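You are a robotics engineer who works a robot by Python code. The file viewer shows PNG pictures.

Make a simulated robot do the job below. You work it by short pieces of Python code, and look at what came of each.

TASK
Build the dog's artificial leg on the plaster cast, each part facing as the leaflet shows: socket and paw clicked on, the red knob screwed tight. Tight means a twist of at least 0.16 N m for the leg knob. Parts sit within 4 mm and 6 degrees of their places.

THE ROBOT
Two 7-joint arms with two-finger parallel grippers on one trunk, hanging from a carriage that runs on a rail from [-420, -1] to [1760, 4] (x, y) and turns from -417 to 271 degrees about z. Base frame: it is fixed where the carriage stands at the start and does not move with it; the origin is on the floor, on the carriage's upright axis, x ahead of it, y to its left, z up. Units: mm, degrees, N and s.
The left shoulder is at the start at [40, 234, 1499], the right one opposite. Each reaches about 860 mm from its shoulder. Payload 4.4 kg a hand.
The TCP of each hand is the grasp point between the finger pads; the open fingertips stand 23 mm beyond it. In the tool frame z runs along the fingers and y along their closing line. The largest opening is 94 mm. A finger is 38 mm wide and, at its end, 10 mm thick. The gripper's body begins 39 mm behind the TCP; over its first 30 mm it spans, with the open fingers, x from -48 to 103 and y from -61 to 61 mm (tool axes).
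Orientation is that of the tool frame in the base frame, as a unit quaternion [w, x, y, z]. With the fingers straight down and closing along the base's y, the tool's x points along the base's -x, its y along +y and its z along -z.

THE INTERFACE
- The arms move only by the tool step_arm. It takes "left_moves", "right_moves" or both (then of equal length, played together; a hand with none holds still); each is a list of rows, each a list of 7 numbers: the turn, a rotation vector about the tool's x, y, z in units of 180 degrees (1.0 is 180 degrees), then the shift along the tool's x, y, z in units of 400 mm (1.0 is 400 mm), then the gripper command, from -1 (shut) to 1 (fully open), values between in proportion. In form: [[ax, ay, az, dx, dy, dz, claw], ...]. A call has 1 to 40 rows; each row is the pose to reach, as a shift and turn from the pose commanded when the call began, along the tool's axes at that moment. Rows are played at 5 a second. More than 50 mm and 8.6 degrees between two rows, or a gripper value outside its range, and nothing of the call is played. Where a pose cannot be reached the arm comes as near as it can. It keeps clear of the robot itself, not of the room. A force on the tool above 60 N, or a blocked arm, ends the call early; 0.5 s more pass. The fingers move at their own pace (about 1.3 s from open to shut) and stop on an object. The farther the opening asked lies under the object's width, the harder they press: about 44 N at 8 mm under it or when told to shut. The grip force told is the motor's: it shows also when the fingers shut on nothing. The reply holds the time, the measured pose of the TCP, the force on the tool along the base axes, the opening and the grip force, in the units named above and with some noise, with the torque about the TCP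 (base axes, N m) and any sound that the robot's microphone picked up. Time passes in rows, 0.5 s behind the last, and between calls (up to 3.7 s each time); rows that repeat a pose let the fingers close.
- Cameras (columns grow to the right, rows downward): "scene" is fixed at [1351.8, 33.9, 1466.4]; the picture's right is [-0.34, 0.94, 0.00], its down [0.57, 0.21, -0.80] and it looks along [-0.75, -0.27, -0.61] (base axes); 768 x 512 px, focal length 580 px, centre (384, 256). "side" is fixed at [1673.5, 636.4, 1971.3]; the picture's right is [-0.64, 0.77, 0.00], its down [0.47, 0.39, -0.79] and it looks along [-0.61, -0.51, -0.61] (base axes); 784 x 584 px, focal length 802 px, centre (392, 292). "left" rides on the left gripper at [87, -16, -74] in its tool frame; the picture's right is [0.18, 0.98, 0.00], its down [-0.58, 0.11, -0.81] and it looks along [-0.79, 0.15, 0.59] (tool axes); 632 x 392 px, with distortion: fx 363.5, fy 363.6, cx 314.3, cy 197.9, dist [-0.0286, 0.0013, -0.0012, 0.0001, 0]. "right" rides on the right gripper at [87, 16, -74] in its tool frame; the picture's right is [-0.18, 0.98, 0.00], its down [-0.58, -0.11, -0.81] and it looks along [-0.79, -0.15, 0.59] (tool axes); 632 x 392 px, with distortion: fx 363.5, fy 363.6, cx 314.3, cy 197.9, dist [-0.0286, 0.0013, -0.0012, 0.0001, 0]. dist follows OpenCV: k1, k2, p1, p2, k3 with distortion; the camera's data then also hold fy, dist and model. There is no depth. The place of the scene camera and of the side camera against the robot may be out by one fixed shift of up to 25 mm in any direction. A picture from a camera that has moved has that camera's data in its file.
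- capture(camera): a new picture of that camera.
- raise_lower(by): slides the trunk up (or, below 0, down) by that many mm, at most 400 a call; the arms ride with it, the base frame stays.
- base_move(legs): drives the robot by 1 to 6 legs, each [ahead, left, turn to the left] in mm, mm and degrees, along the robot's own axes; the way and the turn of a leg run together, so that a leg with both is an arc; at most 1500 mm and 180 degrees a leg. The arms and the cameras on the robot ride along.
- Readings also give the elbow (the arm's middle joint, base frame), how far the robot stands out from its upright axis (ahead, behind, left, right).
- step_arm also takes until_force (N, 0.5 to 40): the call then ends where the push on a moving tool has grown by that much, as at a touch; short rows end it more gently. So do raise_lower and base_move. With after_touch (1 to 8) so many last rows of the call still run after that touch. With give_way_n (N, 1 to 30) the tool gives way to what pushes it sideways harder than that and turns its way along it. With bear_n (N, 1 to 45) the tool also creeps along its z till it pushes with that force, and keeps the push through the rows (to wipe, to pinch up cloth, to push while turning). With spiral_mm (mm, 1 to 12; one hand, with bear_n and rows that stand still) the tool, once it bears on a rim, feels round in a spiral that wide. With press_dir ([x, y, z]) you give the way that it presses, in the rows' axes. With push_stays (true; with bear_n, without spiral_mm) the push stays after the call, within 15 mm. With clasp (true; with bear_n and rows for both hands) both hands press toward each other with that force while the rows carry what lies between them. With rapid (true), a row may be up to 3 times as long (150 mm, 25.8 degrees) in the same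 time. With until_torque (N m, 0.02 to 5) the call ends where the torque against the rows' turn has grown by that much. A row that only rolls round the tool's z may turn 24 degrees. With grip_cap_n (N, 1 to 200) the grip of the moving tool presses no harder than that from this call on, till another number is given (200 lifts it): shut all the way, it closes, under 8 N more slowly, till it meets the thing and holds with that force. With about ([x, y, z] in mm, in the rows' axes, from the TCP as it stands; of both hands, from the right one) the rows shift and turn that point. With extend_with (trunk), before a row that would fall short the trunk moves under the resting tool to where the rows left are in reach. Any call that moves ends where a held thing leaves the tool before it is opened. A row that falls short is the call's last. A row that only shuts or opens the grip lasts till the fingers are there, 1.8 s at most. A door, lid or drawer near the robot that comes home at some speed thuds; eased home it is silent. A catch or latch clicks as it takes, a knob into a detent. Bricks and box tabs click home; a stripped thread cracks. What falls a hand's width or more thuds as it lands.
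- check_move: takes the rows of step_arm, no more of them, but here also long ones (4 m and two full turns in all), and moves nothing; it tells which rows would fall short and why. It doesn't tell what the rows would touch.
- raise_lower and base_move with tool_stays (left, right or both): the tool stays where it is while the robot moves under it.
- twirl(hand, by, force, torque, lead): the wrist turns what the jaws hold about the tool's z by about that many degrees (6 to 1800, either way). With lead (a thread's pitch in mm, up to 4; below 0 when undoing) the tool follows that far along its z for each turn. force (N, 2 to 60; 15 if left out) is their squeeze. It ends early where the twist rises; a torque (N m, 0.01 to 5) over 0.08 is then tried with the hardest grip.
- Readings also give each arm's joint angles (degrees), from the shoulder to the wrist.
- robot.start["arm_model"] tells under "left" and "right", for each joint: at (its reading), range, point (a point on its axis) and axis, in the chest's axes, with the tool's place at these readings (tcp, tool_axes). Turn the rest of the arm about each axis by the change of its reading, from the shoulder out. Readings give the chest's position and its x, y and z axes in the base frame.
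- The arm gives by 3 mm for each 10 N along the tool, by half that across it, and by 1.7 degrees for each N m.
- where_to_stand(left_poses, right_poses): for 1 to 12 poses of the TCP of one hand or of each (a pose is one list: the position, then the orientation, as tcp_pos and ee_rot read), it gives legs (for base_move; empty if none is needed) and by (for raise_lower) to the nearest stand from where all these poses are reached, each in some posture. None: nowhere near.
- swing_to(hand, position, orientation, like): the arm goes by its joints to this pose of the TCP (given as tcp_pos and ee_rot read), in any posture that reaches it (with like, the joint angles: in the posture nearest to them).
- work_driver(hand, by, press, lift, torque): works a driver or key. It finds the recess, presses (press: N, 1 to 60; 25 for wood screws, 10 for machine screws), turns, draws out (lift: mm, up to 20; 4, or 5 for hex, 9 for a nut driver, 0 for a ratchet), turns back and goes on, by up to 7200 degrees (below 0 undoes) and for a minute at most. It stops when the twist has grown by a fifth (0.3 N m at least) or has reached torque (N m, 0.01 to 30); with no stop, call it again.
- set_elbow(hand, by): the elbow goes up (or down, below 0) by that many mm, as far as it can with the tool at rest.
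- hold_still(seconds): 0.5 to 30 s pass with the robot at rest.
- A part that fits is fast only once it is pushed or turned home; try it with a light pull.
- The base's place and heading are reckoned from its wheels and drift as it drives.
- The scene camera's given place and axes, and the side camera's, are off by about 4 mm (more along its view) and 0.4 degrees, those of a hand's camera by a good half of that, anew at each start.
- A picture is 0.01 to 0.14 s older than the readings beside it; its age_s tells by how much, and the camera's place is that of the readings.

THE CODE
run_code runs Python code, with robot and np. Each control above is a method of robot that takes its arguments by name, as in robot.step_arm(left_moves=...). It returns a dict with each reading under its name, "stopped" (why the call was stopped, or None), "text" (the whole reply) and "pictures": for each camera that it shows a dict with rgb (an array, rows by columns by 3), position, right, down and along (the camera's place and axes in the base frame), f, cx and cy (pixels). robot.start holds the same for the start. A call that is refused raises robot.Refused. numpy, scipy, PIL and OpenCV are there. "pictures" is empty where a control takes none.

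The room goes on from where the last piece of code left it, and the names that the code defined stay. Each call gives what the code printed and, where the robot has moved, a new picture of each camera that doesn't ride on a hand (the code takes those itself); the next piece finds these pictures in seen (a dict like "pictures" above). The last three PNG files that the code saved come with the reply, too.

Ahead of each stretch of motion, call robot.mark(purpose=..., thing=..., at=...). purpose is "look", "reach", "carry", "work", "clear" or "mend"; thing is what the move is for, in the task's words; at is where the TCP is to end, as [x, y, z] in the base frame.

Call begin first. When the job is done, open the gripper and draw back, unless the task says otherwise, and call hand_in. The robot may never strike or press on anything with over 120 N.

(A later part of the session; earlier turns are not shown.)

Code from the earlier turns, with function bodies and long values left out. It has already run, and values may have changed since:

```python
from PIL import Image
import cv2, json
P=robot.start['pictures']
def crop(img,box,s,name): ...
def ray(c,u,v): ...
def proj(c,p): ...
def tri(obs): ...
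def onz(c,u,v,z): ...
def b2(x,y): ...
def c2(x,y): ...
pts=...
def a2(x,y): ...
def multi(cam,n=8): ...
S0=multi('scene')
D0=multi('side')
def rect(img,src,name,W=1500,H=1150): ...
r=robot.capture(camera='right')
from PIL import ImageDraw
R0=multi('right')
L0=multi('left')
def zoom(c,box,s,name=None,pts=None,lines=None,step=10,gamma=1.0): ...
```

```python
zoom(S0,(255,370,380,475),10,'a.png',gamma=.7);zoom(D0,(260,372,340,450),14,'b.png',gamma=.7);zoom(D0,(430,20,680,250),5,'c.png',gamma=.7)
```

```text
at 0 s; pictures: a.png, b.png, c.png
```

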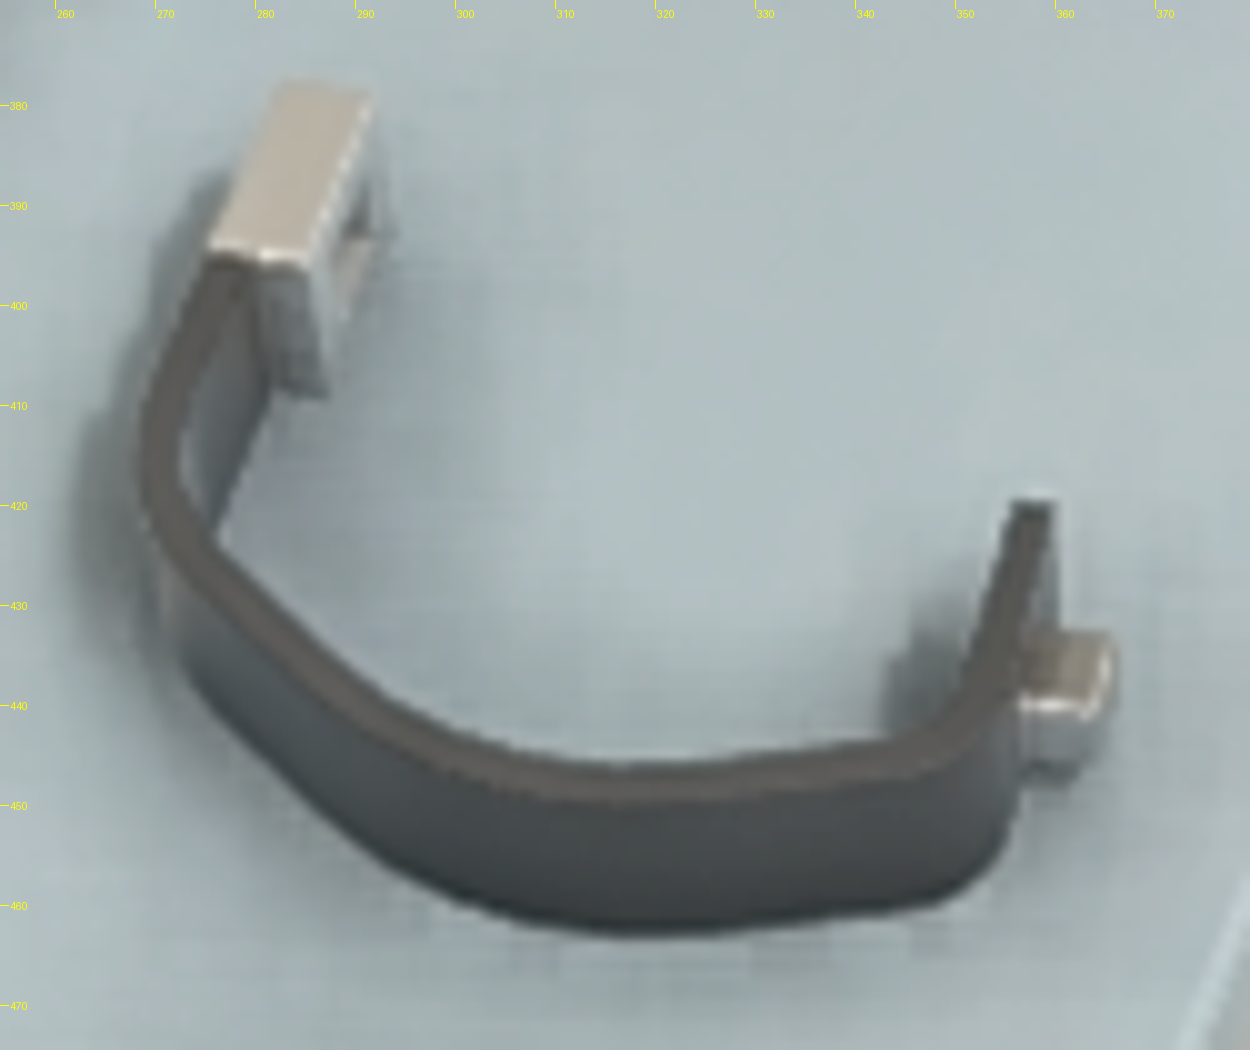

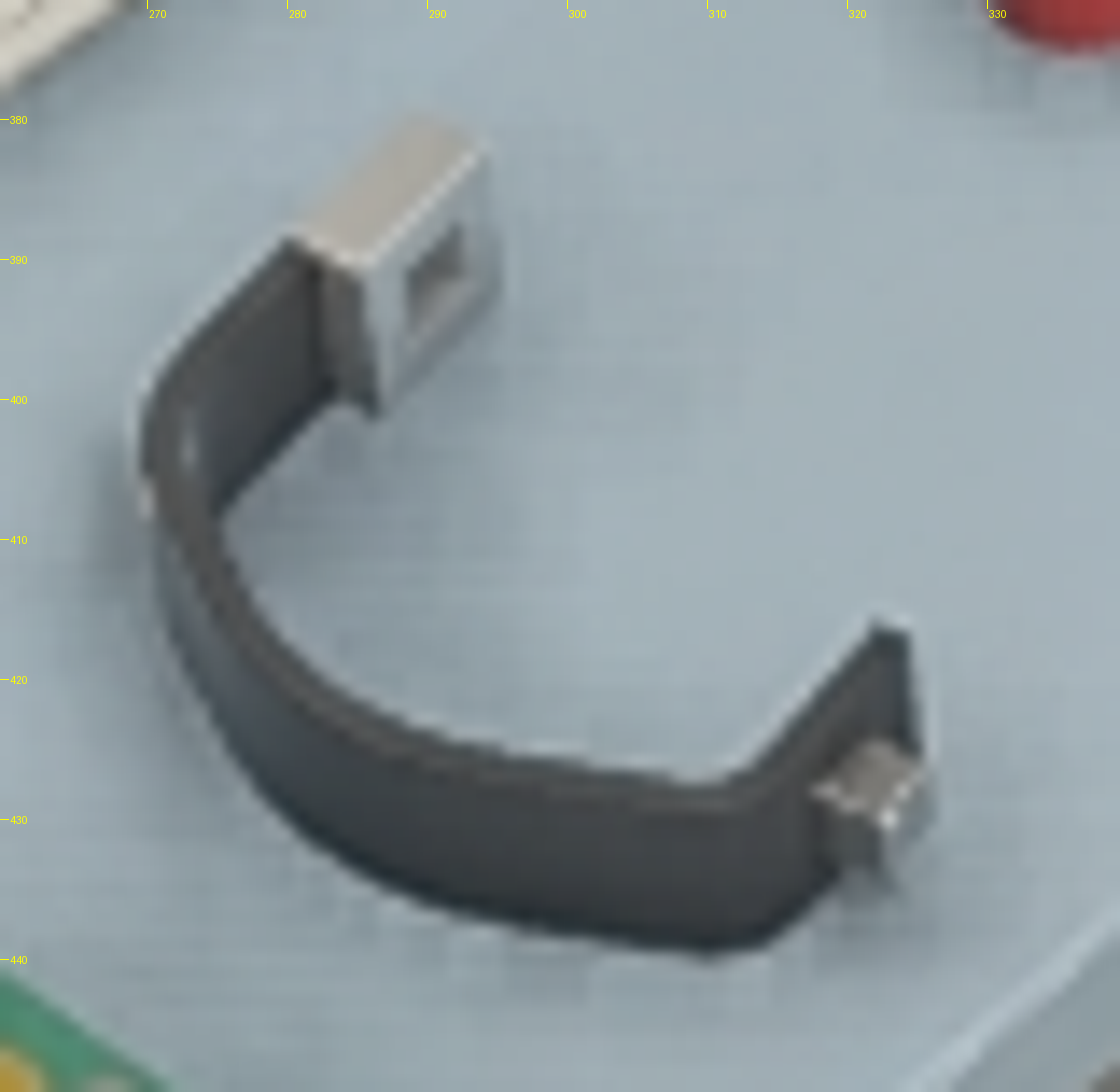

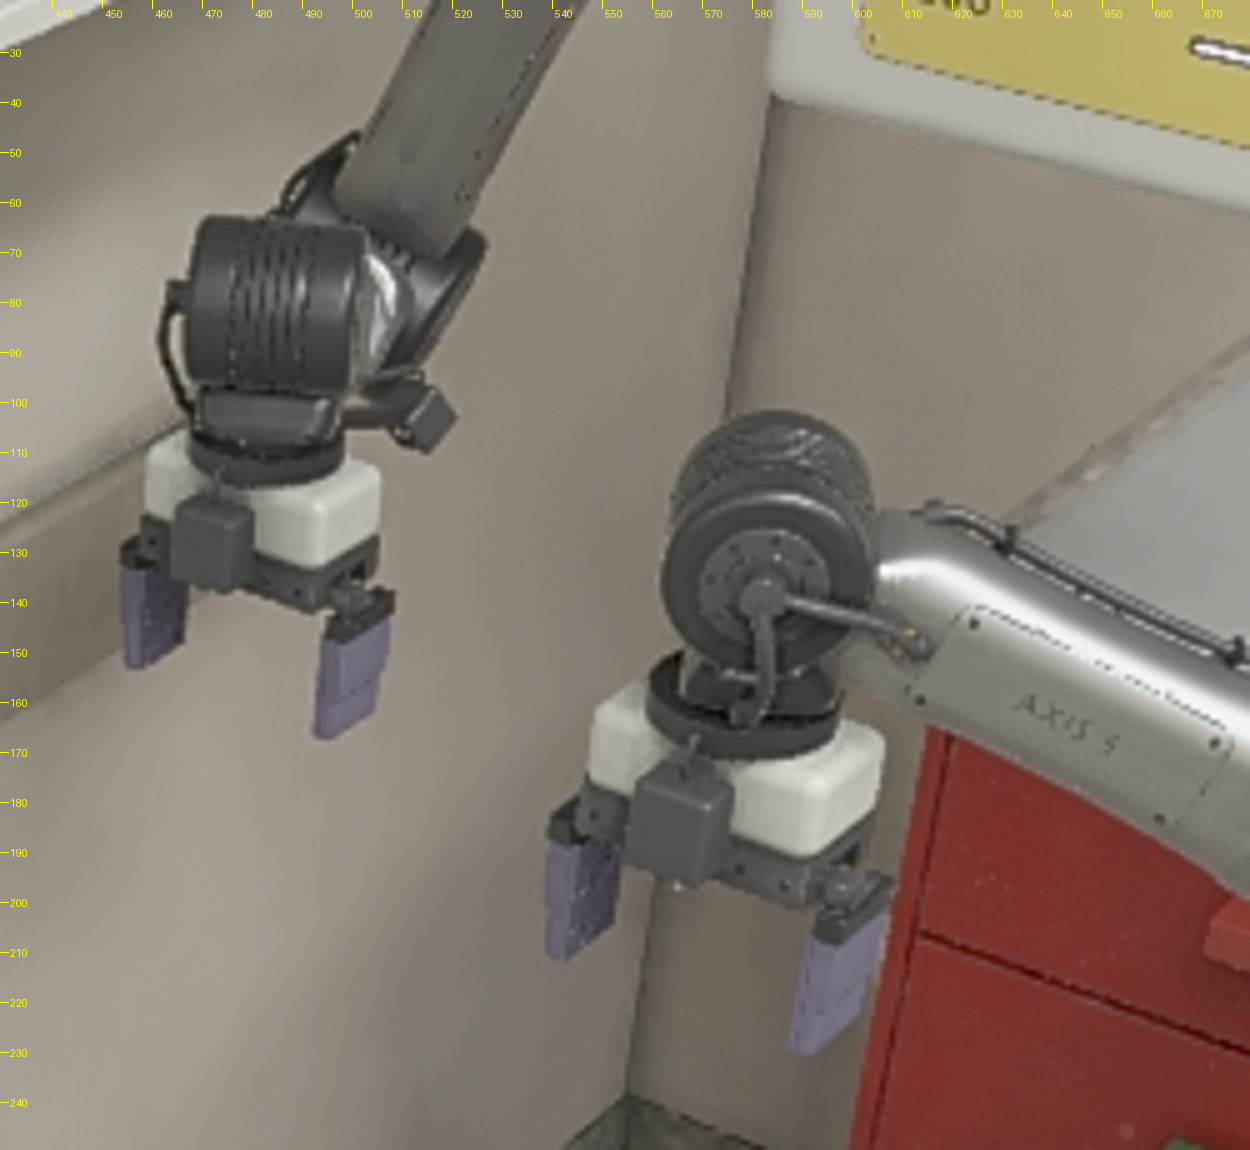

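```python
zoom(R0,(310,100,430,250),8,'a.png');zoom(S0,(380,0,700,100),4,'b.png',gamma=.7)
```

```text
at 0 s; pictures: a.png, b.png
```

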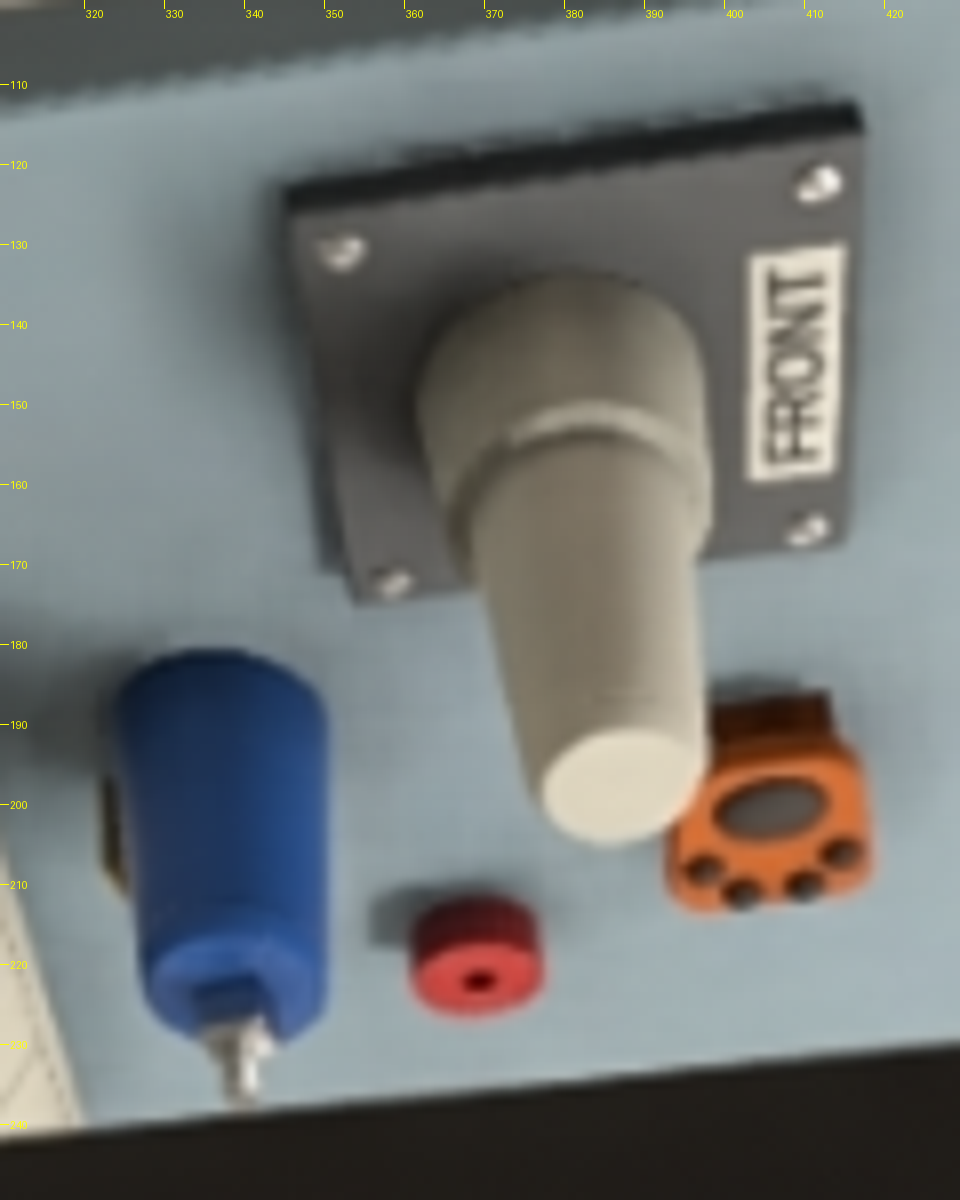

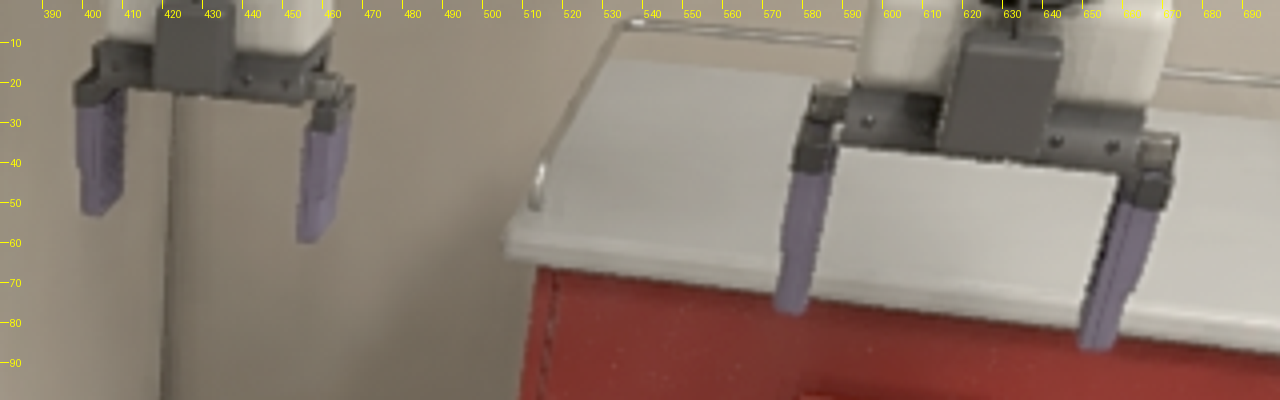

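```python
from scipy.optimize import least_squares
from scipy.spatial.transform import Rotation as Rot
def Z(box,s): return lambda x,y:(box[0]+x/s-.5, box[1]+y/s-.5)
def qR(q): return Rot.from_quat([q[1],q[2],q[3],q[0]]).as_matrix()
def Rq(R):
    q=Rot.from_matrix(R).as_quat(); return [float(q[3]),float(q[0]),float(q[1]),float(q[2])]
def adj(c,x,local):
    c=dict(c);M=np.array([c['right'],c['down'],c['along']]).T
    U,_,Vt=np.linalg.svd(M);M=U@Vt
    c['position']=np.array(c['position'])+(M@x[:3] if local else x[:3])
    M=M@Rot.from_rotvec(np.radians(x[3:6])).as_matrix()
    c['right'],c['down'],c['along']=M.T; return c
VIEW={'S0':(S0,'scene'),'D0':(D0,'side'),'R0':(R0,'right'),'L0':(L0,'left')}
OBS=[]
def add(view,zf,d,sig=.5):
    for k,(x,y) in d.items(): OBS.append((view,k,*zf(x,y),sig))
add('S0',Z((300,215),8),{'casttop':(770,145),'scr_pxmy':(533,568),'scr_pxpy':(897,657),'scr_mxpy':(1025,403),'pl_pxmy':(484,593),'pl_pxpy':(928,700),'knob':(298,1005),'pad':(738,858),'t1':(633,910),'t2':(656,959),'t3':(726,975),'t4':(782,944),'stud':(227,370),'lab_pxmy':(868,597),'lab_pxpy':(940,616),'lab_mxpy':(1021,444),'lab_mxmy':(953,428)})
add('D0',Z((320,280),9),{'casttop':(762,158),'scr_pxmy':(526,478),'scr_pxpy':(786,618),'scr_mxpy':(1019,434),'pl_pxmy':(477,488),'pl_pxpy':(792,657),'pl_mxpy':(1063,430),'knob':(154,773),'pad':(547,744),'t1':(442,761),'t2':(438,803),'t3':(486,828),'t4':(544,817),'stud':(237,254),'lab_pxmy':(791,567),'lab_pxpy':(838,594),'lab_mxpy':(992,466),'lab_mxmy':(945,439)})
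add('R0',Z((310,100),8),{'casttop':(622,786),'scr_pxmy':(390,582),'scr_pxpy':(806,530),'scr_mxpy':(818,185),'scr_mxmy':(341,251),'pl_pxmy':(355,606),'pl_pxpy':(848,545),'pl_mxpy':(865,131),'pl_mxmy':(289,213),'knob':(479,980),'pad':(771,809),'t1':(705,870),'t2':(742,893),'t3':(804,886),'t4':(842,853),'stud':(243,1098),'lab_pxmy':(749,482),'lab_pxpy':(836,474),'lab_mxpy':(847,243),'lab_mxmy':(750,254)})
add('L0',Z((0,0),8),{'scr_pxpy':(761,184),'pl_pxpy':(834,237),'knob':(551,866),'lab_pxmy':(648,72),'lab_pxpy':(768,88),'t1':(770,733)})
add('S0',Z((255,370),10),{'blk_far_bot':(277,78),'blk_far_top':(376,92),'blk_near_top':(305,263),'blk_near_bot':(207,250),'blk_near_top_low':(328,398),'tip_out':(1056,501),'tip_in':(1013,497),'peg_near_top':(1090,712),'peg_far_top':(1114,634)})
add('D0',Z((260,372),14),{'blk_far_bot':(420,108),'blk_far_top':(488,142),'blk_near_top':(358,268),'blk_near_bot':(293,234),'blk_near_top_low':(378,420),'tip_out':(910,632),'tip_in':(878,618),'peg_near_top':(888,815),'peg_far_top':(930,768)})
KNOWN=[]
st=robot.start
def toolpt(r,h,p): return np.array(r[h+'_tcp_pos'])+qR(r[h+'_ee_rot'])@np.array(p,float)
zs=Z((380,0),4);zd=Z((430,20),5)
KNOWN+=[('S0',toolpt(st,'right',(-17,-52,23)),*zs(93,215),1.5),('S0',toolpt(st,'right',(-17,52,23)),*zs(308,243),1.5),('S0',toolpt(st,'left',(-17,-52,23)),*zs(790,314),1.5),('S0',toolpt(st,'left',(-17,52,23)),*zs(1097,350),1.5),
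('D0',toolpt(st,'right',(-17,-52,23)),*zd(133,668),1.5),('D0',toolpt(st,'right',(-17,52,23)),*zd(322,739),1.5),('D0',toolpt(st,'left',(-17,-52,23)),*zd(556,960),1.5),('D0',toolpt(st,'left',(-17,52,23)),*zd(801,1053),1.5)]
CAMS=['scene','side','right','left']
CAL={k:np.zeros(6) for k in CAMS}; PT={}
def cal(c,name): return adj(c,CAL[name],name in('right','left'))
def bundle(verbose=True,vsig=(0.6,0.12)):
    cnt={}
    for o in OBS: cnt.setdefault(o[1],[]).append(o)
    names=[k for k in cnt if len(cnt[k])>1]
    hv=[v for v in VIEW if VIEW[v][1] in('right','left')]
    p0=[tri([(cal(*VIEW[o[0]]),o[2],o[3]) for o in cnt[k]])[0] for k in names]
    x0=np.concatenate([CAL[k] for k in CAMS]+[np.zeros(3)]+[np.zeros(6*len(hv))]+p0); n0=27+6*len(hv)
    def cams(x):
        C={}
        for v,(c,n) in VIEW.items():
            C[v]=adj(c,x[6*CAMS.index(n):6*CAMS.index(n)+6],n in('right','left'))
            if v in hv: i=27+6*hv.index(v); C[v]=adj(C[v],x[i:i+6],False)
        return C
    def f(x,show=False):
        C=cams(x);r=[]
        for i,k in enumerate(names):
            for v,_,u,w,s in cnt[k]:
                e=(proj(C[v],x[n0+3*i:n0+3*i+3])-(u,w)); r+=list(e/s)
                if show and np.abs(e/s).max()>2: print('  res',v,k,e)
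        for v,p,u,w,s in KNOWN:
            e=proj(C[v],p)-(u,w); r+=list(e/s)
            if show and np.abs(e/s).max()>2: print('  known',v,e)
        for j in (0,1): r+=list((x[6*j:6*j+3]-x[24:27])/4)+list(x[6*j+3:6*j+6]/.3)
        r+=list(x[24:27]/12)
        for j in (2,3): r+=list(x[6*j:6*j+3]/1.5)+list(x[6*j+3:6*j+6]/.2)
        for j in range(len(hv)): r+=list(x[27+6*j:30+6*j]/vsig[0])+list(x[30+6*j:33+6*j]/vsig[1])
        return np.array(r)
    s=least_squares(f,x0,loss='soft_l1',f_scale=2);x=s.x
    for j,k in enumerate(CAMS): CAL[k]=x[6*j:6*j+6]
    for i,k in enumerate(names): PT[k]=x[n0+3*i:n0+3*i+3]
    global CV; CV=cams(x)
    if verbose:
        f(x,True); print('cost',s.cost,len(s.fun))
        for k in CAMS: print(k,np.round(CAL[k],2).tolist())
        for k in names: print(k,PT[k])
bundle()
```

```text
cost 8.590049408512108 209
scene [-14.79, -9.87, -10.71, -0.19, 0.03, -0.0]
side [-15.36, -9.17, -9.75, 0.16, 0.05, 0.02]
right [0.34, -0.1, -0.26, -0.02, 0.05, 0.01]
left [0.32, -0.05, 0.25, -0.01, 0.03, 0.06]
casttop [ 588.1 -228.6  899.4]
scr_pxmy [ 634.4 -265.1  810. ]
scr_pxpy [ 634.3 -182.9  809.6]
scr_mxpy [ 542.9 -182.8  809.4]
pl_pxmy [ 643.3 -273.   807.8]
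pl_pxpy [ 642.5 -174.3  807.8]
knob [ 776.9 -256.8  817. ]
pad [ 713.6 -190.4  820.5]
t1 [ 734.2 -204.6  820.7]
t2 [ 745.2 -196.1  820.6]
t3 [ 744.7 -182.2  820.7]
t4 [ 733.2 -174.5  820.7]
stud [ 690.1 -306.1  893.4]
lab_pxmy [ 618.4 -194.5  809.7]
lab_pxpy [ 618.7 -178.   809.4]
lab_mxpy [ 557.5 -178.5  810. ]
lab_mxmy [ 557.  -194.8  809.8]
pl_mxpy [ 533.5 -175.5  808. ]
blk_far_bot [ 874.3 -297.5  822.9]
blk_far_top [ 876.7 -280.   829.2]
blk_near_top [ 908.  -274.4  831.1]
blk_near_bot [ 906. -291.  825.]
blk_near_top_low [ 905.9 -275.8  798.7]
tip_out [ 908.8 -165.1  830.6]
tip_in [ 909.4 -170.9  829.7]
peg_near_top [ 927.4 -153.2  816.6]
peg_far_top [ 917.1 -154.   818.4]
at 0 s; pictures: none, as the robot has not moved
```

```python
def projN(c,Pn):
    d=np.asarray(Pn,float)-c['position']; z=d@c['along']
    x=d@c['right']/z; y=d@c['down']/z
    if 'dist' in c:
        k1,k2,p1,p2,k3=c['dist']; r2=x*x+y*y; k=1+k1*r2+k2*r2*r2
        x,y=x*k+2*p1*x*y+p2*(r2+2*x*x), y*k+p1*(r2+2*y*y)+2*p2*x*y
        return np.stack([c['f']*x+c['cx'],c['fy']*y+c['cy']],-1)
    return np.stack([c['f']*x+c['cx'],c['f']*y+c['cy']],-1)
def ortho(c,z,xr,yr,s=6,name=None,gamma=1,grid=10,o=None,ex=None,ey=None,marks=None):
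    xs=xr[0]+(np.arange(int((xr[1]-xr[0])*s))+.5)/s; ys=yr[1]-(np.arange(int((yr[1]-yr[0])*s))+.5)/s
    X,Y=np.meshgrid(xs,ys)
    if o is None: Pn=np.stack([X,Y,np.full_like(X,z)],-1)
    else: Pn=np.array(o)+X[...,None]*np.array(ex)+Y[...,None]*np.array(ey)
    uv=projN(c,Pn).astype(np.float32)
    img=cv2.remap(c['rgb'],uv[...,0],uv[...,1],cv2.INTER_CUBIC)
    if gamma!=1: img=(255*(img/255.)**gamma).astype(np.uint8)
    im=Image.fromarray(img);d=ImageDraw.Draw(im)
    for gx in np.arange(np.ceil(xr[0]/grid)*grid,xr[1],grid):
        d.text(((gx-xr[0])*s+2,2),str(int(gx)),fill=(255,255,0))
        for gy in np.arange(np.ceil(yr[0]/grid)*grid,yr[1],grid):
            x,y=(gx-xr[0])*s,(yr[1]-gy)*s; d.line([x-2,y,x+2,y],fill=(255,255,0)); d.line([x,y-2,x,y+2],fill=(255,255,0))
    for gy in np.arange(np.ceil(yr[0]/grid)*grid,yr[1],grid): d.text((2,(yr[1]-gy)*s+2),str(int(gy)),fill=(255,255,0))
    for l in (marks or []): d.line([((p[0]-xr[0])*s,(yr[1]-p[1])*s) for p in l],fill=(0,255,0))
    if name: im.save(name)
    return im
def hcat(ims,name):
    W=sum(i.width for i in ims);H=max(i.height for i in ims);o=Image.new('RGB',(W,H));x=0
    for i in ims:o.paste(i,(x,0));x+=i.width
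    o.save(name)
hcat([ortho(CV[v],829,(860,990),(-310,-135),6,gamma=.7) for v in('S0','D0')],'a.png')
hcat([ortho(CV[v],820,(680,800),(-280,-150),4) for v in('S0','D0','R0')],'b.png')
hcat([ortho(CV[v],800,(650,730),(-345,-265),6,gamma=.7) for v in('S0','D0','R0')],'c.png')
for k,(a,b) in {'leaf TR':((768,26),(689,32)),'leaf BL':((568,1258),(317,920))}.items():
    print(k,*tri([(CV['S0'],*a2(*a)),(CV['D0'],*c2(*b))]))
print('leaf BR',onz(CV['S0'],*b2(332,340),800))
print('table corner',tri([(CV['S0'],*b2(1048,282)),(CV['D0'],*c2(1360,577))]))
print('rail',tri([(CV['S0'],361,35),(CV['D0'],455,120)]))
print('corner floor',onz(CV['S0'],419,200,0),onz(CV['D0'],556,262,0))
```

```text
leaf TR [ 638.6 -503.9 1066.6] [0.1, 0.1]
leaf BL [1053.4 -372.   799.9] [0.4, 0.4]
leaf BR [ 633.6 -361.2  800. ]
table corner (array([ 509.4, -131.8,  796.6]), [0.3, 0.3])
rail (array([  41.1, -503.9, 1035.3]), [4.3, 4.3])
corner floor [-912.5 -621.     0. ] [-917.4 -612.6   -0. ]
at 0 s; pictures: a.png, b.png, c.png
```

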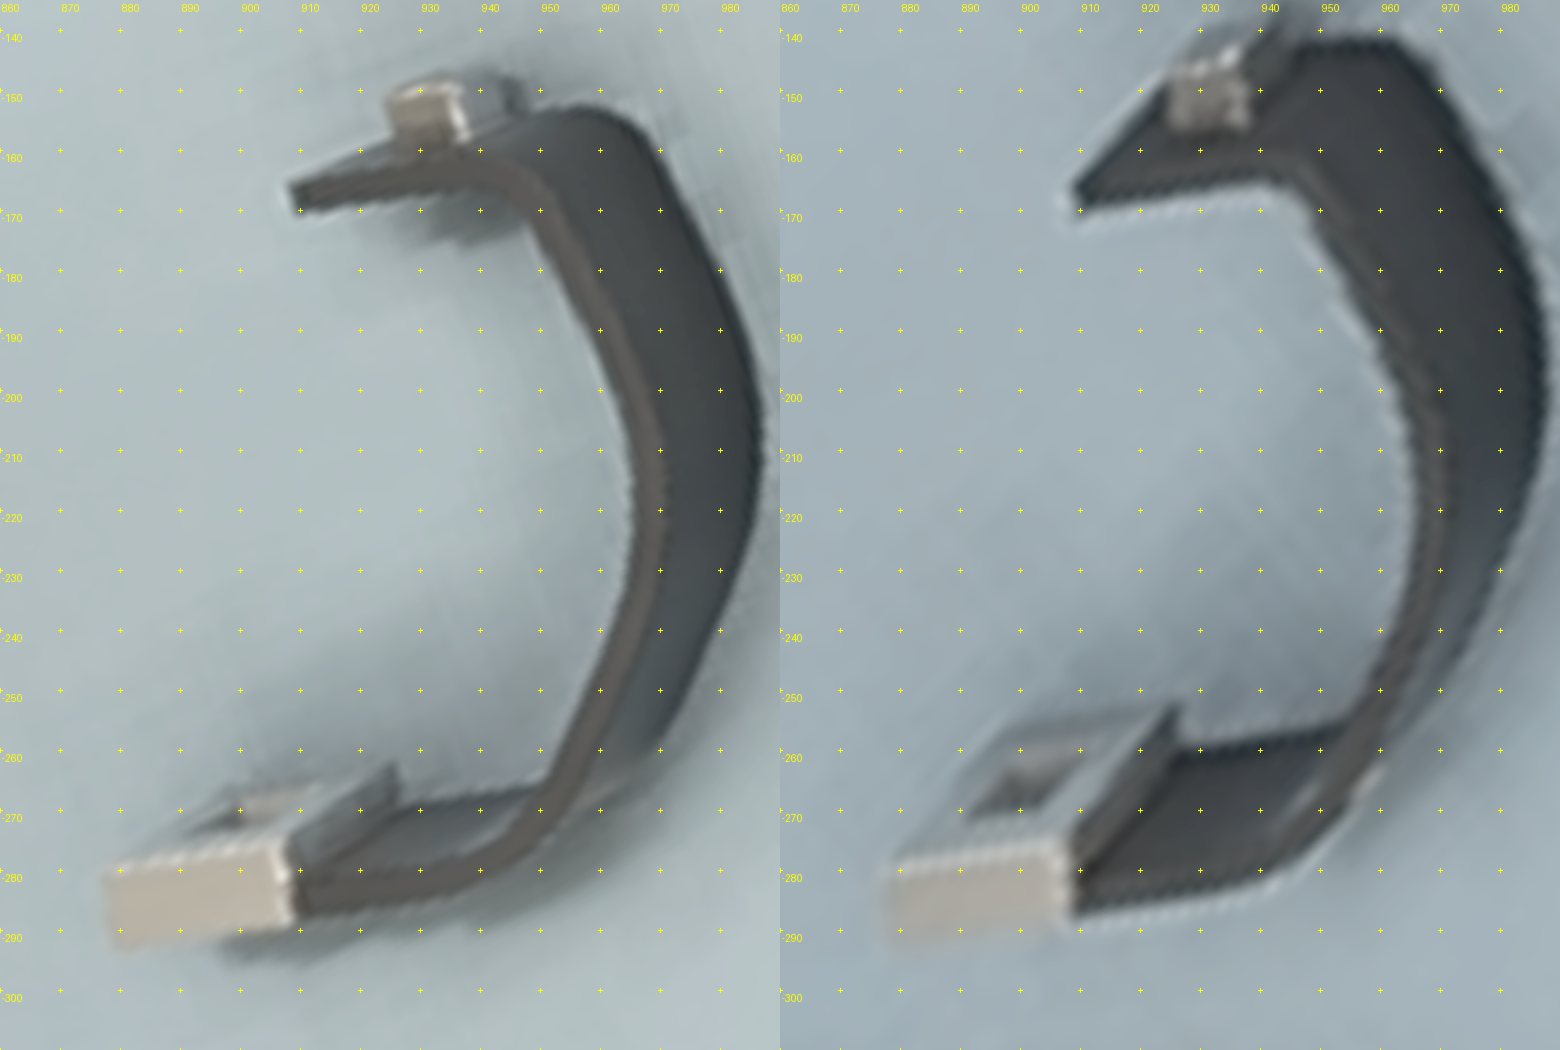

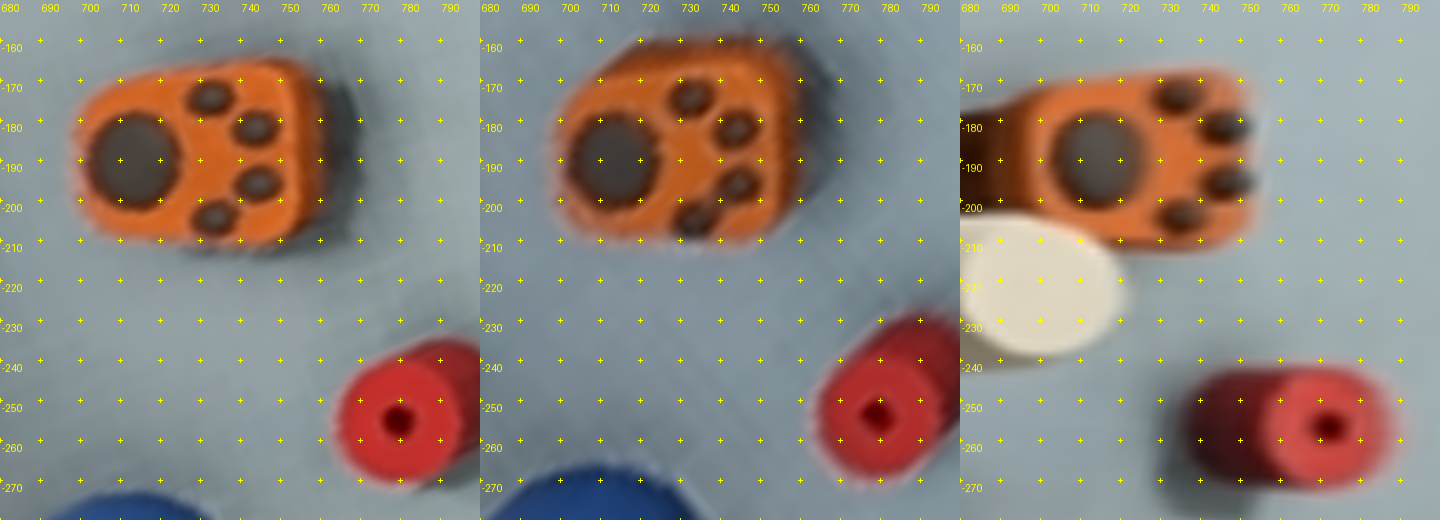

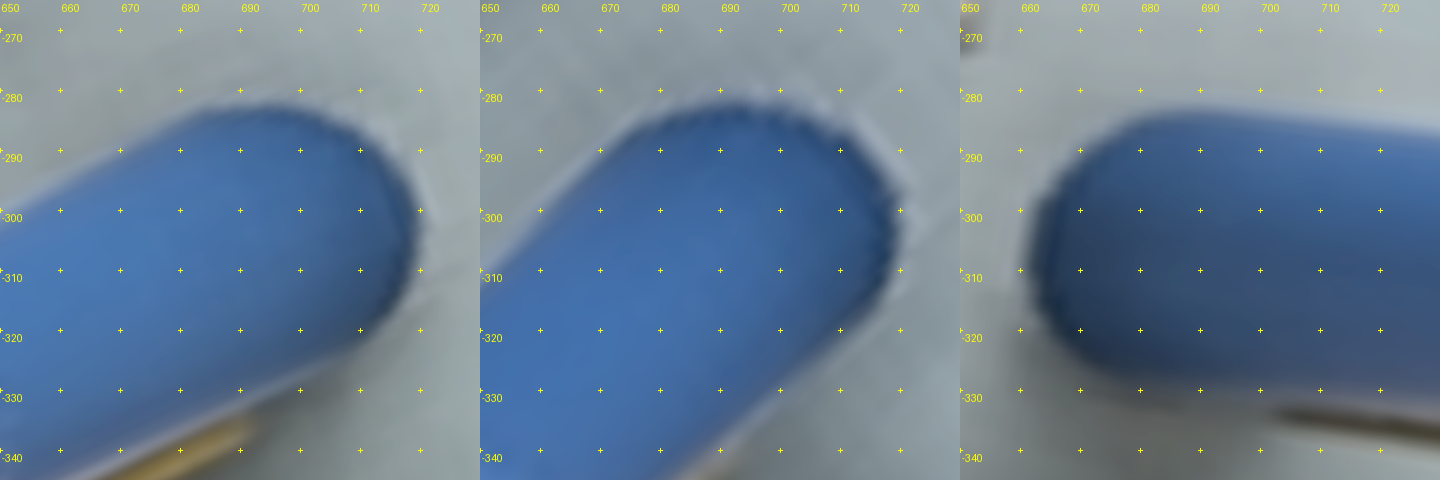

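```python
def boxlines(lo,hi,T):
    import itertools
    C=[np.array(p,float) for p in itertools.product(*zip(lo,hi))];L=[]
    for i in range(8):
        for j in range(i):
            if (C[i]!=C[j]).sum()==1: L.append([T(C[i]),T(C[j])])
    return L
GB={'rail':((-15,-48,-56),(15,48,-39)),'white':((-28,-44,-86),(28,44,-56)),'motor':((-48,-14,-82),(-28,14,-48)),'cam':((72,-2,-92),(103,34,-58))}
def glines(r,h):
    L=[]
    for k,(lo,hi) in GB.items():
        if k=='cam' and h=='left': lo,hi=(lo[0],-hi[1],lo[2]),(hi[0],-lo[1],hi[2])
        L+=boxlines(lo,hi,lambda p:toolpt(r,h,p))
    for s in(-1,1): L+=boxlines((-19,min(s*47,s*57),-30),(19,max(s*47,s*57),23),lambda p:toolpt(r,h,p))
    for z in(-86,-98): L.append([toolpt(r,h,(31*np.cos(a),31*np.sin(a),z)) for a in np.linspace(0,6.29,30)])
    return L
zoom(CV['D0'],(440,50,630,240),7,'a.png',gamma=.6,lines=glines(st,'left')+glines(st,'right'))
def ony(c,u,v,y):
    o,d=ray(c,u,v); return o+d*(y-o[1])/d[1]
w=ony(CV['D0'],300,15,-612);print('shelf wall end',w,'front',onz(CV['D0'],388,38,w[2]),onz(CV['D0'],490,0,w[2]))
print('rail',ony(CV['S0'],361,35,-600),ony(CV['D0'],455,115,-600))
for uv in[(420,106),(483,0),(632,180),(520,30)]: print('floor obj',onz(CV['L0'],*uv,30))
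Image.fromarray(np.vstack([L0['rgb'],R0['rgb']])).resize((948,1176)).save('b.png')
```

```text
shelf wall end [ 472.8 -612.  1395.6] front [ 458.3 -381.2 1395.6] [ 132.8 -359.5 1395.6]
rail [-186.6 -600.   965.2] [ -99.7 -600.   966.4]
floor obj [1263.8  668.4   30. ]
floor obj [812.3 692.   30. ]
floor obj [1517.7 2020.    30. ]
floor obj [880.7 876.8  30. ]
at 0 s; pictures: a.png, b.png
```

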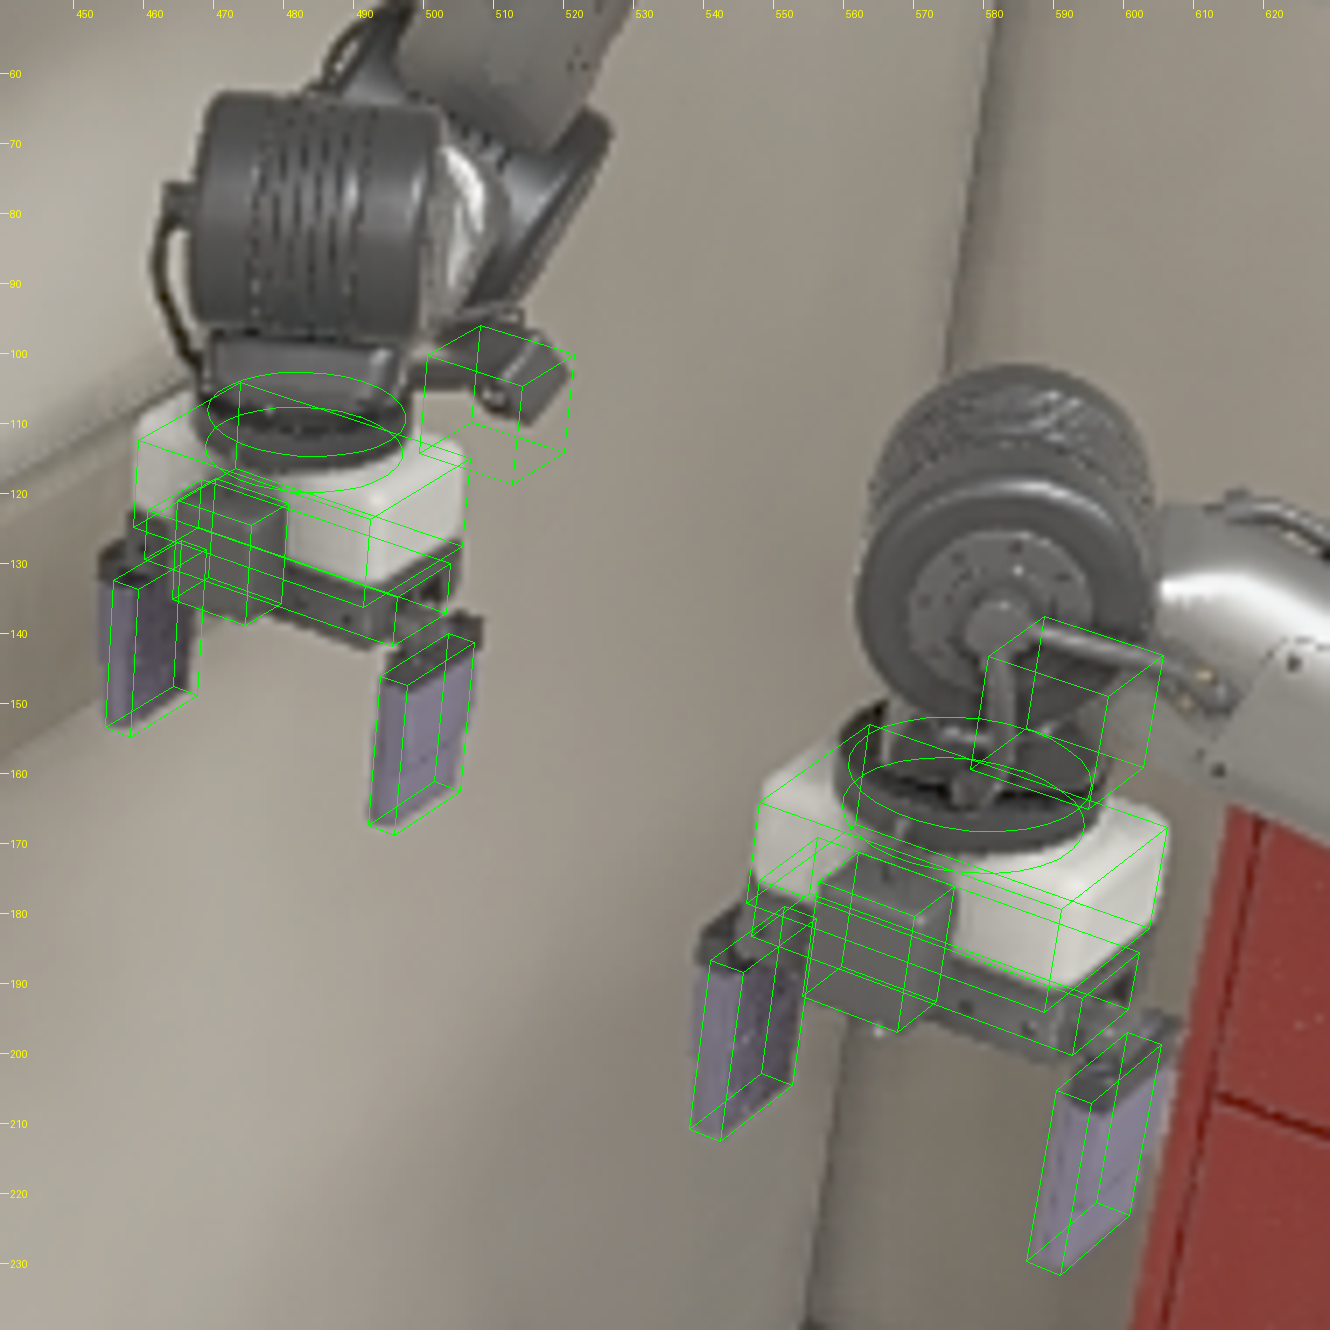

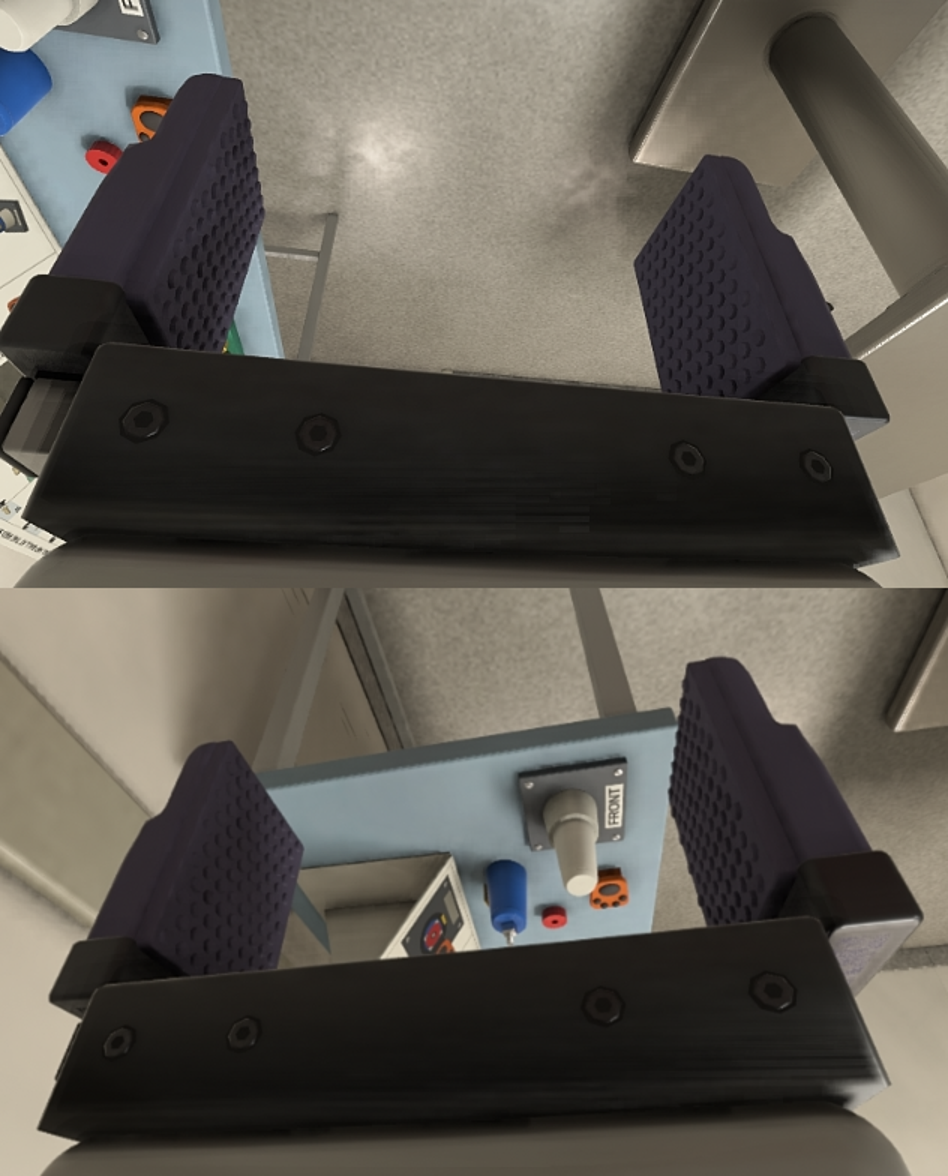

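```python
from scipy.spatial.transform import Slerp
def Rz(a): return Rot.from_euler('z',a,degrees=True).as_matrix()
def frame(z,x):
    z=np.array(z,float);z/=np.linalg.norm(z);x=np.array(x,float);x=x-z*(x@z);x/=np.linalg.norm(x)
    return np.array([x,np.cross(z,x),z]).T
def lean(az,th=0):
    # camera side (tool x) toward azimuth az; the hand's body leans by th toward that side
    a,t=np.radians([az,th]);h=np.array([np.cos(a),np.sin(a),0]);up=np.array([0,0,1.])
    return frame(-up*np.cos(t)-h*np.sin(t),h*np.cos(t)-up*np.sin(t))
def row(p0,R0_,p,R,g):
    return [float(v) for v in list(Rot.from_matrix(R0_.T@R).as_rotvec()/np.pi)+list(R0_.T@(np.array(p,float)-p0)/400)+[g]]
def pose(r,h): return np.array(r[h+'_tcp_pos'],float),qR(r[h+'_ee_rot'])
A=45
Rbp=lean(98.5,0)  # placeholder
def blade_tool(a,u,w):
    n=np.cross(u,w);s,c=np.sin(np.radians(a)),np.cos(np.radians(a)); return frame(-c*n-s*w,-c*w+s*n)
ul=Rz(8.5)[:,0];wl=Rz(8.5)[:,1]
Rbp=blade_tool(A,ul,wl);Rbf=blade_tool(A,np.array([1.,0,0]),np.array([0,0,1.]))
seqR=[((690,-290,1000),lean(50)),((690,-306,940),lean(8)),((690,-306,858),lean(8)),((690,-306,975),lean(8)),((640,-270,975),lean(94)),((588,-229,975),lean(180)),((588,-229,895),lean(180)),((588,-229,980),lean(180)),((777,-257,900),lean(100,35)),((777,-257,831),lean(100,35)),((777,-257,960),lean(100,35)),((530,-229,1000),lean(180,35)),((588,-229,955),lean(240,35)),((588,-229,955),lean(180,35)),((588,-229,955),lean(120,35)),((588,-229,955),lean(240,35))]
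seqL=[((900,-250,1050),lean(180,0)),((967,-200,900),Rbp),((967,-218,830),Rbp),((967,-218,950),Rbp),((800,-240,1030),lean(270,0)),((673,-244,1010),Rbf),((673,-244,965),Rbf),((673,-290,1010),Rbf),((750,-250,1050),lean(270,0)),((714,-190,900),lean(180)),((714,-190,823),lean(180)),((714,-190,1060),lean(180)),((636,-229,1040),lean(180))]
def trial(h,seq,x0,hd,dz=0,cur=st):
    p0,R0_=pose(cur,h);Q=Rz(-hd)
    rows=[row(p0,R0_,Q@(np.array(p,float)-(x0,0,dz)),Q@R,1) for p,R in seq]
    try: return robot.check_move(**{h+'_moves':rows})
    except robot.Refused as e: return {'text':'REF '+str(e)}
print(np.round(Rbp,2),np.round(Rbf,2))
r=trial('right',seqR[:11],650,-90);print(r)
r=trial('right',seqR[11:],650,-90);print(r['text'])
r=trial('left',seqL,650,-90);print(r['text'])
```

```text
[[ 0.1 -1.   0.1]
 [-0.7 -0.1 -0.7]
 [ 0.7  0.  -0.7]] [[ 0.  -1.  -0. ]
 [-0.7 -0.   0.7]
 [-0.7  0.  -0.7]]
{'stopped': None, 'text': 'every row is in reach', 'every row is in reach': '', 'pictures': {}}
every row is in reach
every row is in reach
at 0 s; pictures: scene, side
```

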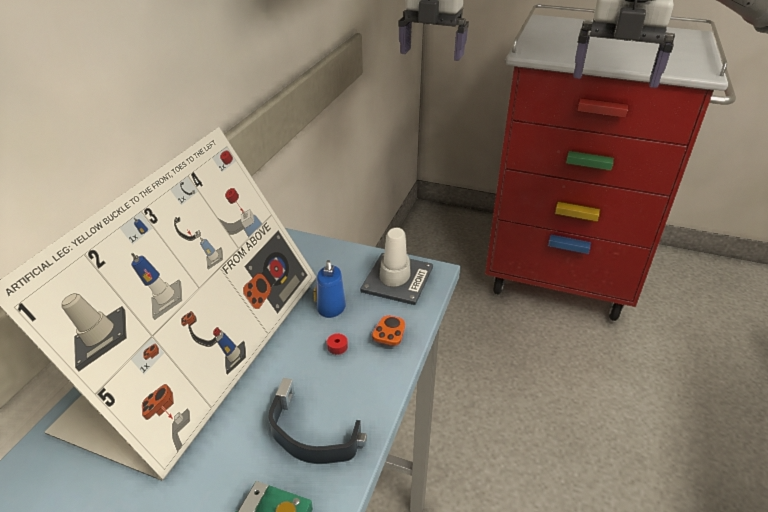

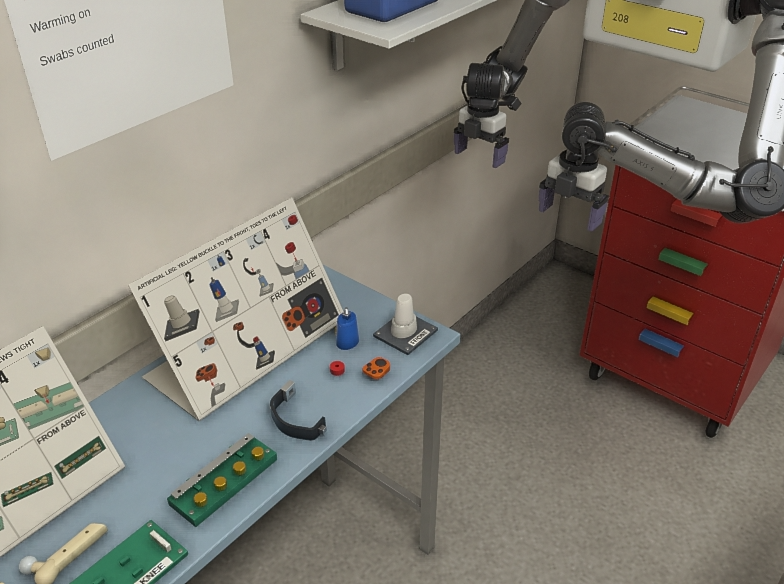

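```python
zoom(D0,(280,0,520,90),6,'a.png')
for ps in ([[900,-450,900]+Rq(lean(90,50))],[[1300,-450,830]+Rq(lean(90,30))]):
    try: print(robot.where_to_stand(left_poses=ps,right_poses=[[p[0]-300]+p[1:] for p in ps]))
    except Exception as e: print(e)
```

```text
{'stopped': None, 'text': 'legs: [[447.6, 1.1, 0.0], [0.0, 0.0, -60.0]]\nby: -200.0', 'legs': [[447.6, 1.1, 0.0], [0.0, 0.0, -60.0]], 'by': -200.0, 'pictures': {}}
{'stopped': None, 'text': 'legs: [[822.6, 2.0, 0.0], [0.0, 0.0, -60.0]]\nby: -400.0', 'legs': [[822.6, 2.0, 0.0], [0.0, 0.0, -60.0]], 'by': -400.0, 'pictures': {}}
at 0 s; pictures: scene, side, a.png
```

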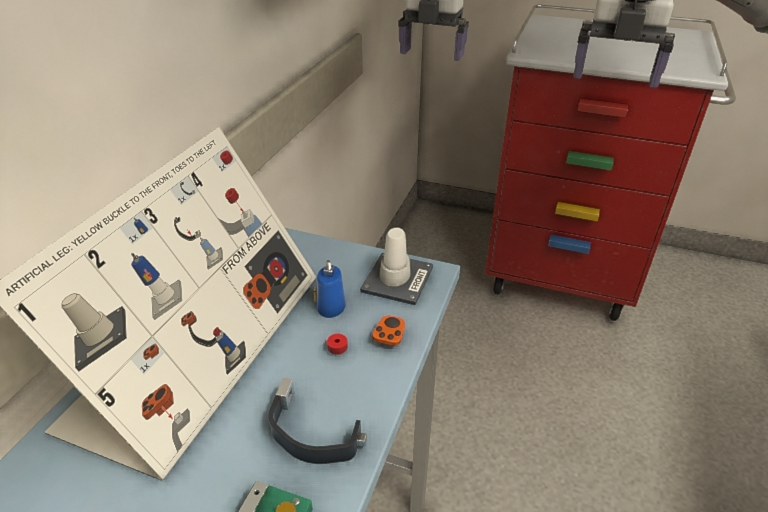

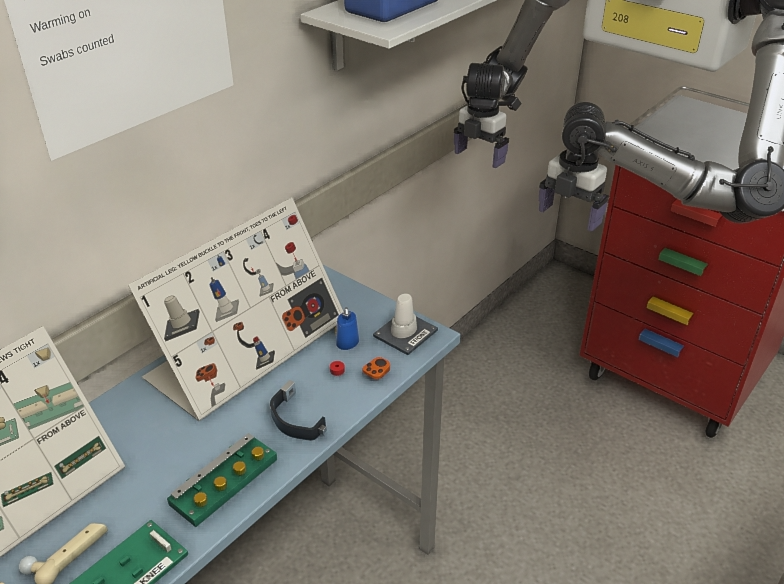

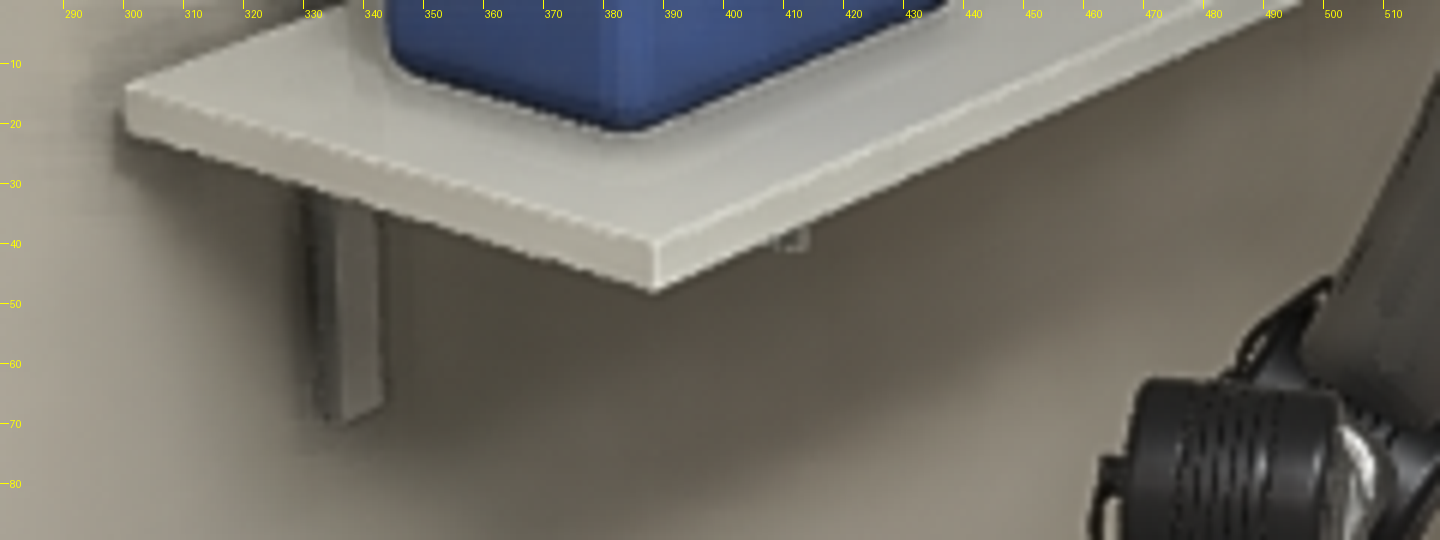

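```python
robot.mark(purpose='reach',thing='socket',at=[690,-306,858])
r=robot.base_move(legs=[[278,101,-40]]);print(r['text'])
```

```text
t: 2.6
left_tcp_pos: [665.3, -245.2, 1172.8]
left_ee_rot: [0.0, 0.345, 0.938, 0.0]
left_force: [0.4, 0.1, 0.0]
left_torque: [0.02, 0.01, -0.01]
left_width: 93.9
left_gripper_force: 0.0
left_joint angles: [40.1, 17.9, -54.7, 106.1, 45.5, -112.0, 63.8]
left_elbow: [719.9, 61.8, 1233.6]
right_tcp_pos: [318.1, -378.4, 1114.5]
right_ee_rot: [0.001, 0.345, 0.938, 0.0]
right_force: [0.7, 0.5, 0.6]
right_torque: [0.03, 0.02, 0.01]
right_width: 94.1
right_gripper_force: 0.1
right_joint angles: [-14.0, 26.7, -8.4, 136.6, 25.8, -114.9, 27.3]
right_elbow: [24.2, -296.0, 1164.4]
trunk travel left (down, up): [-636.0, 134.0]
robot x, y, heading: [289.9, 0.1, -40.5]
stands out: [497.0, 94.0, 398.0, 472.0]
chest position: [289.2, -0.4, 1500.1]
chest axes: [[0.7616, -0.648, 0.0002], [0.648, 0.7616, -0.0002], [-0.0001, 0.0003, 1.0]]
at 3 s; pictures: scene, side
```

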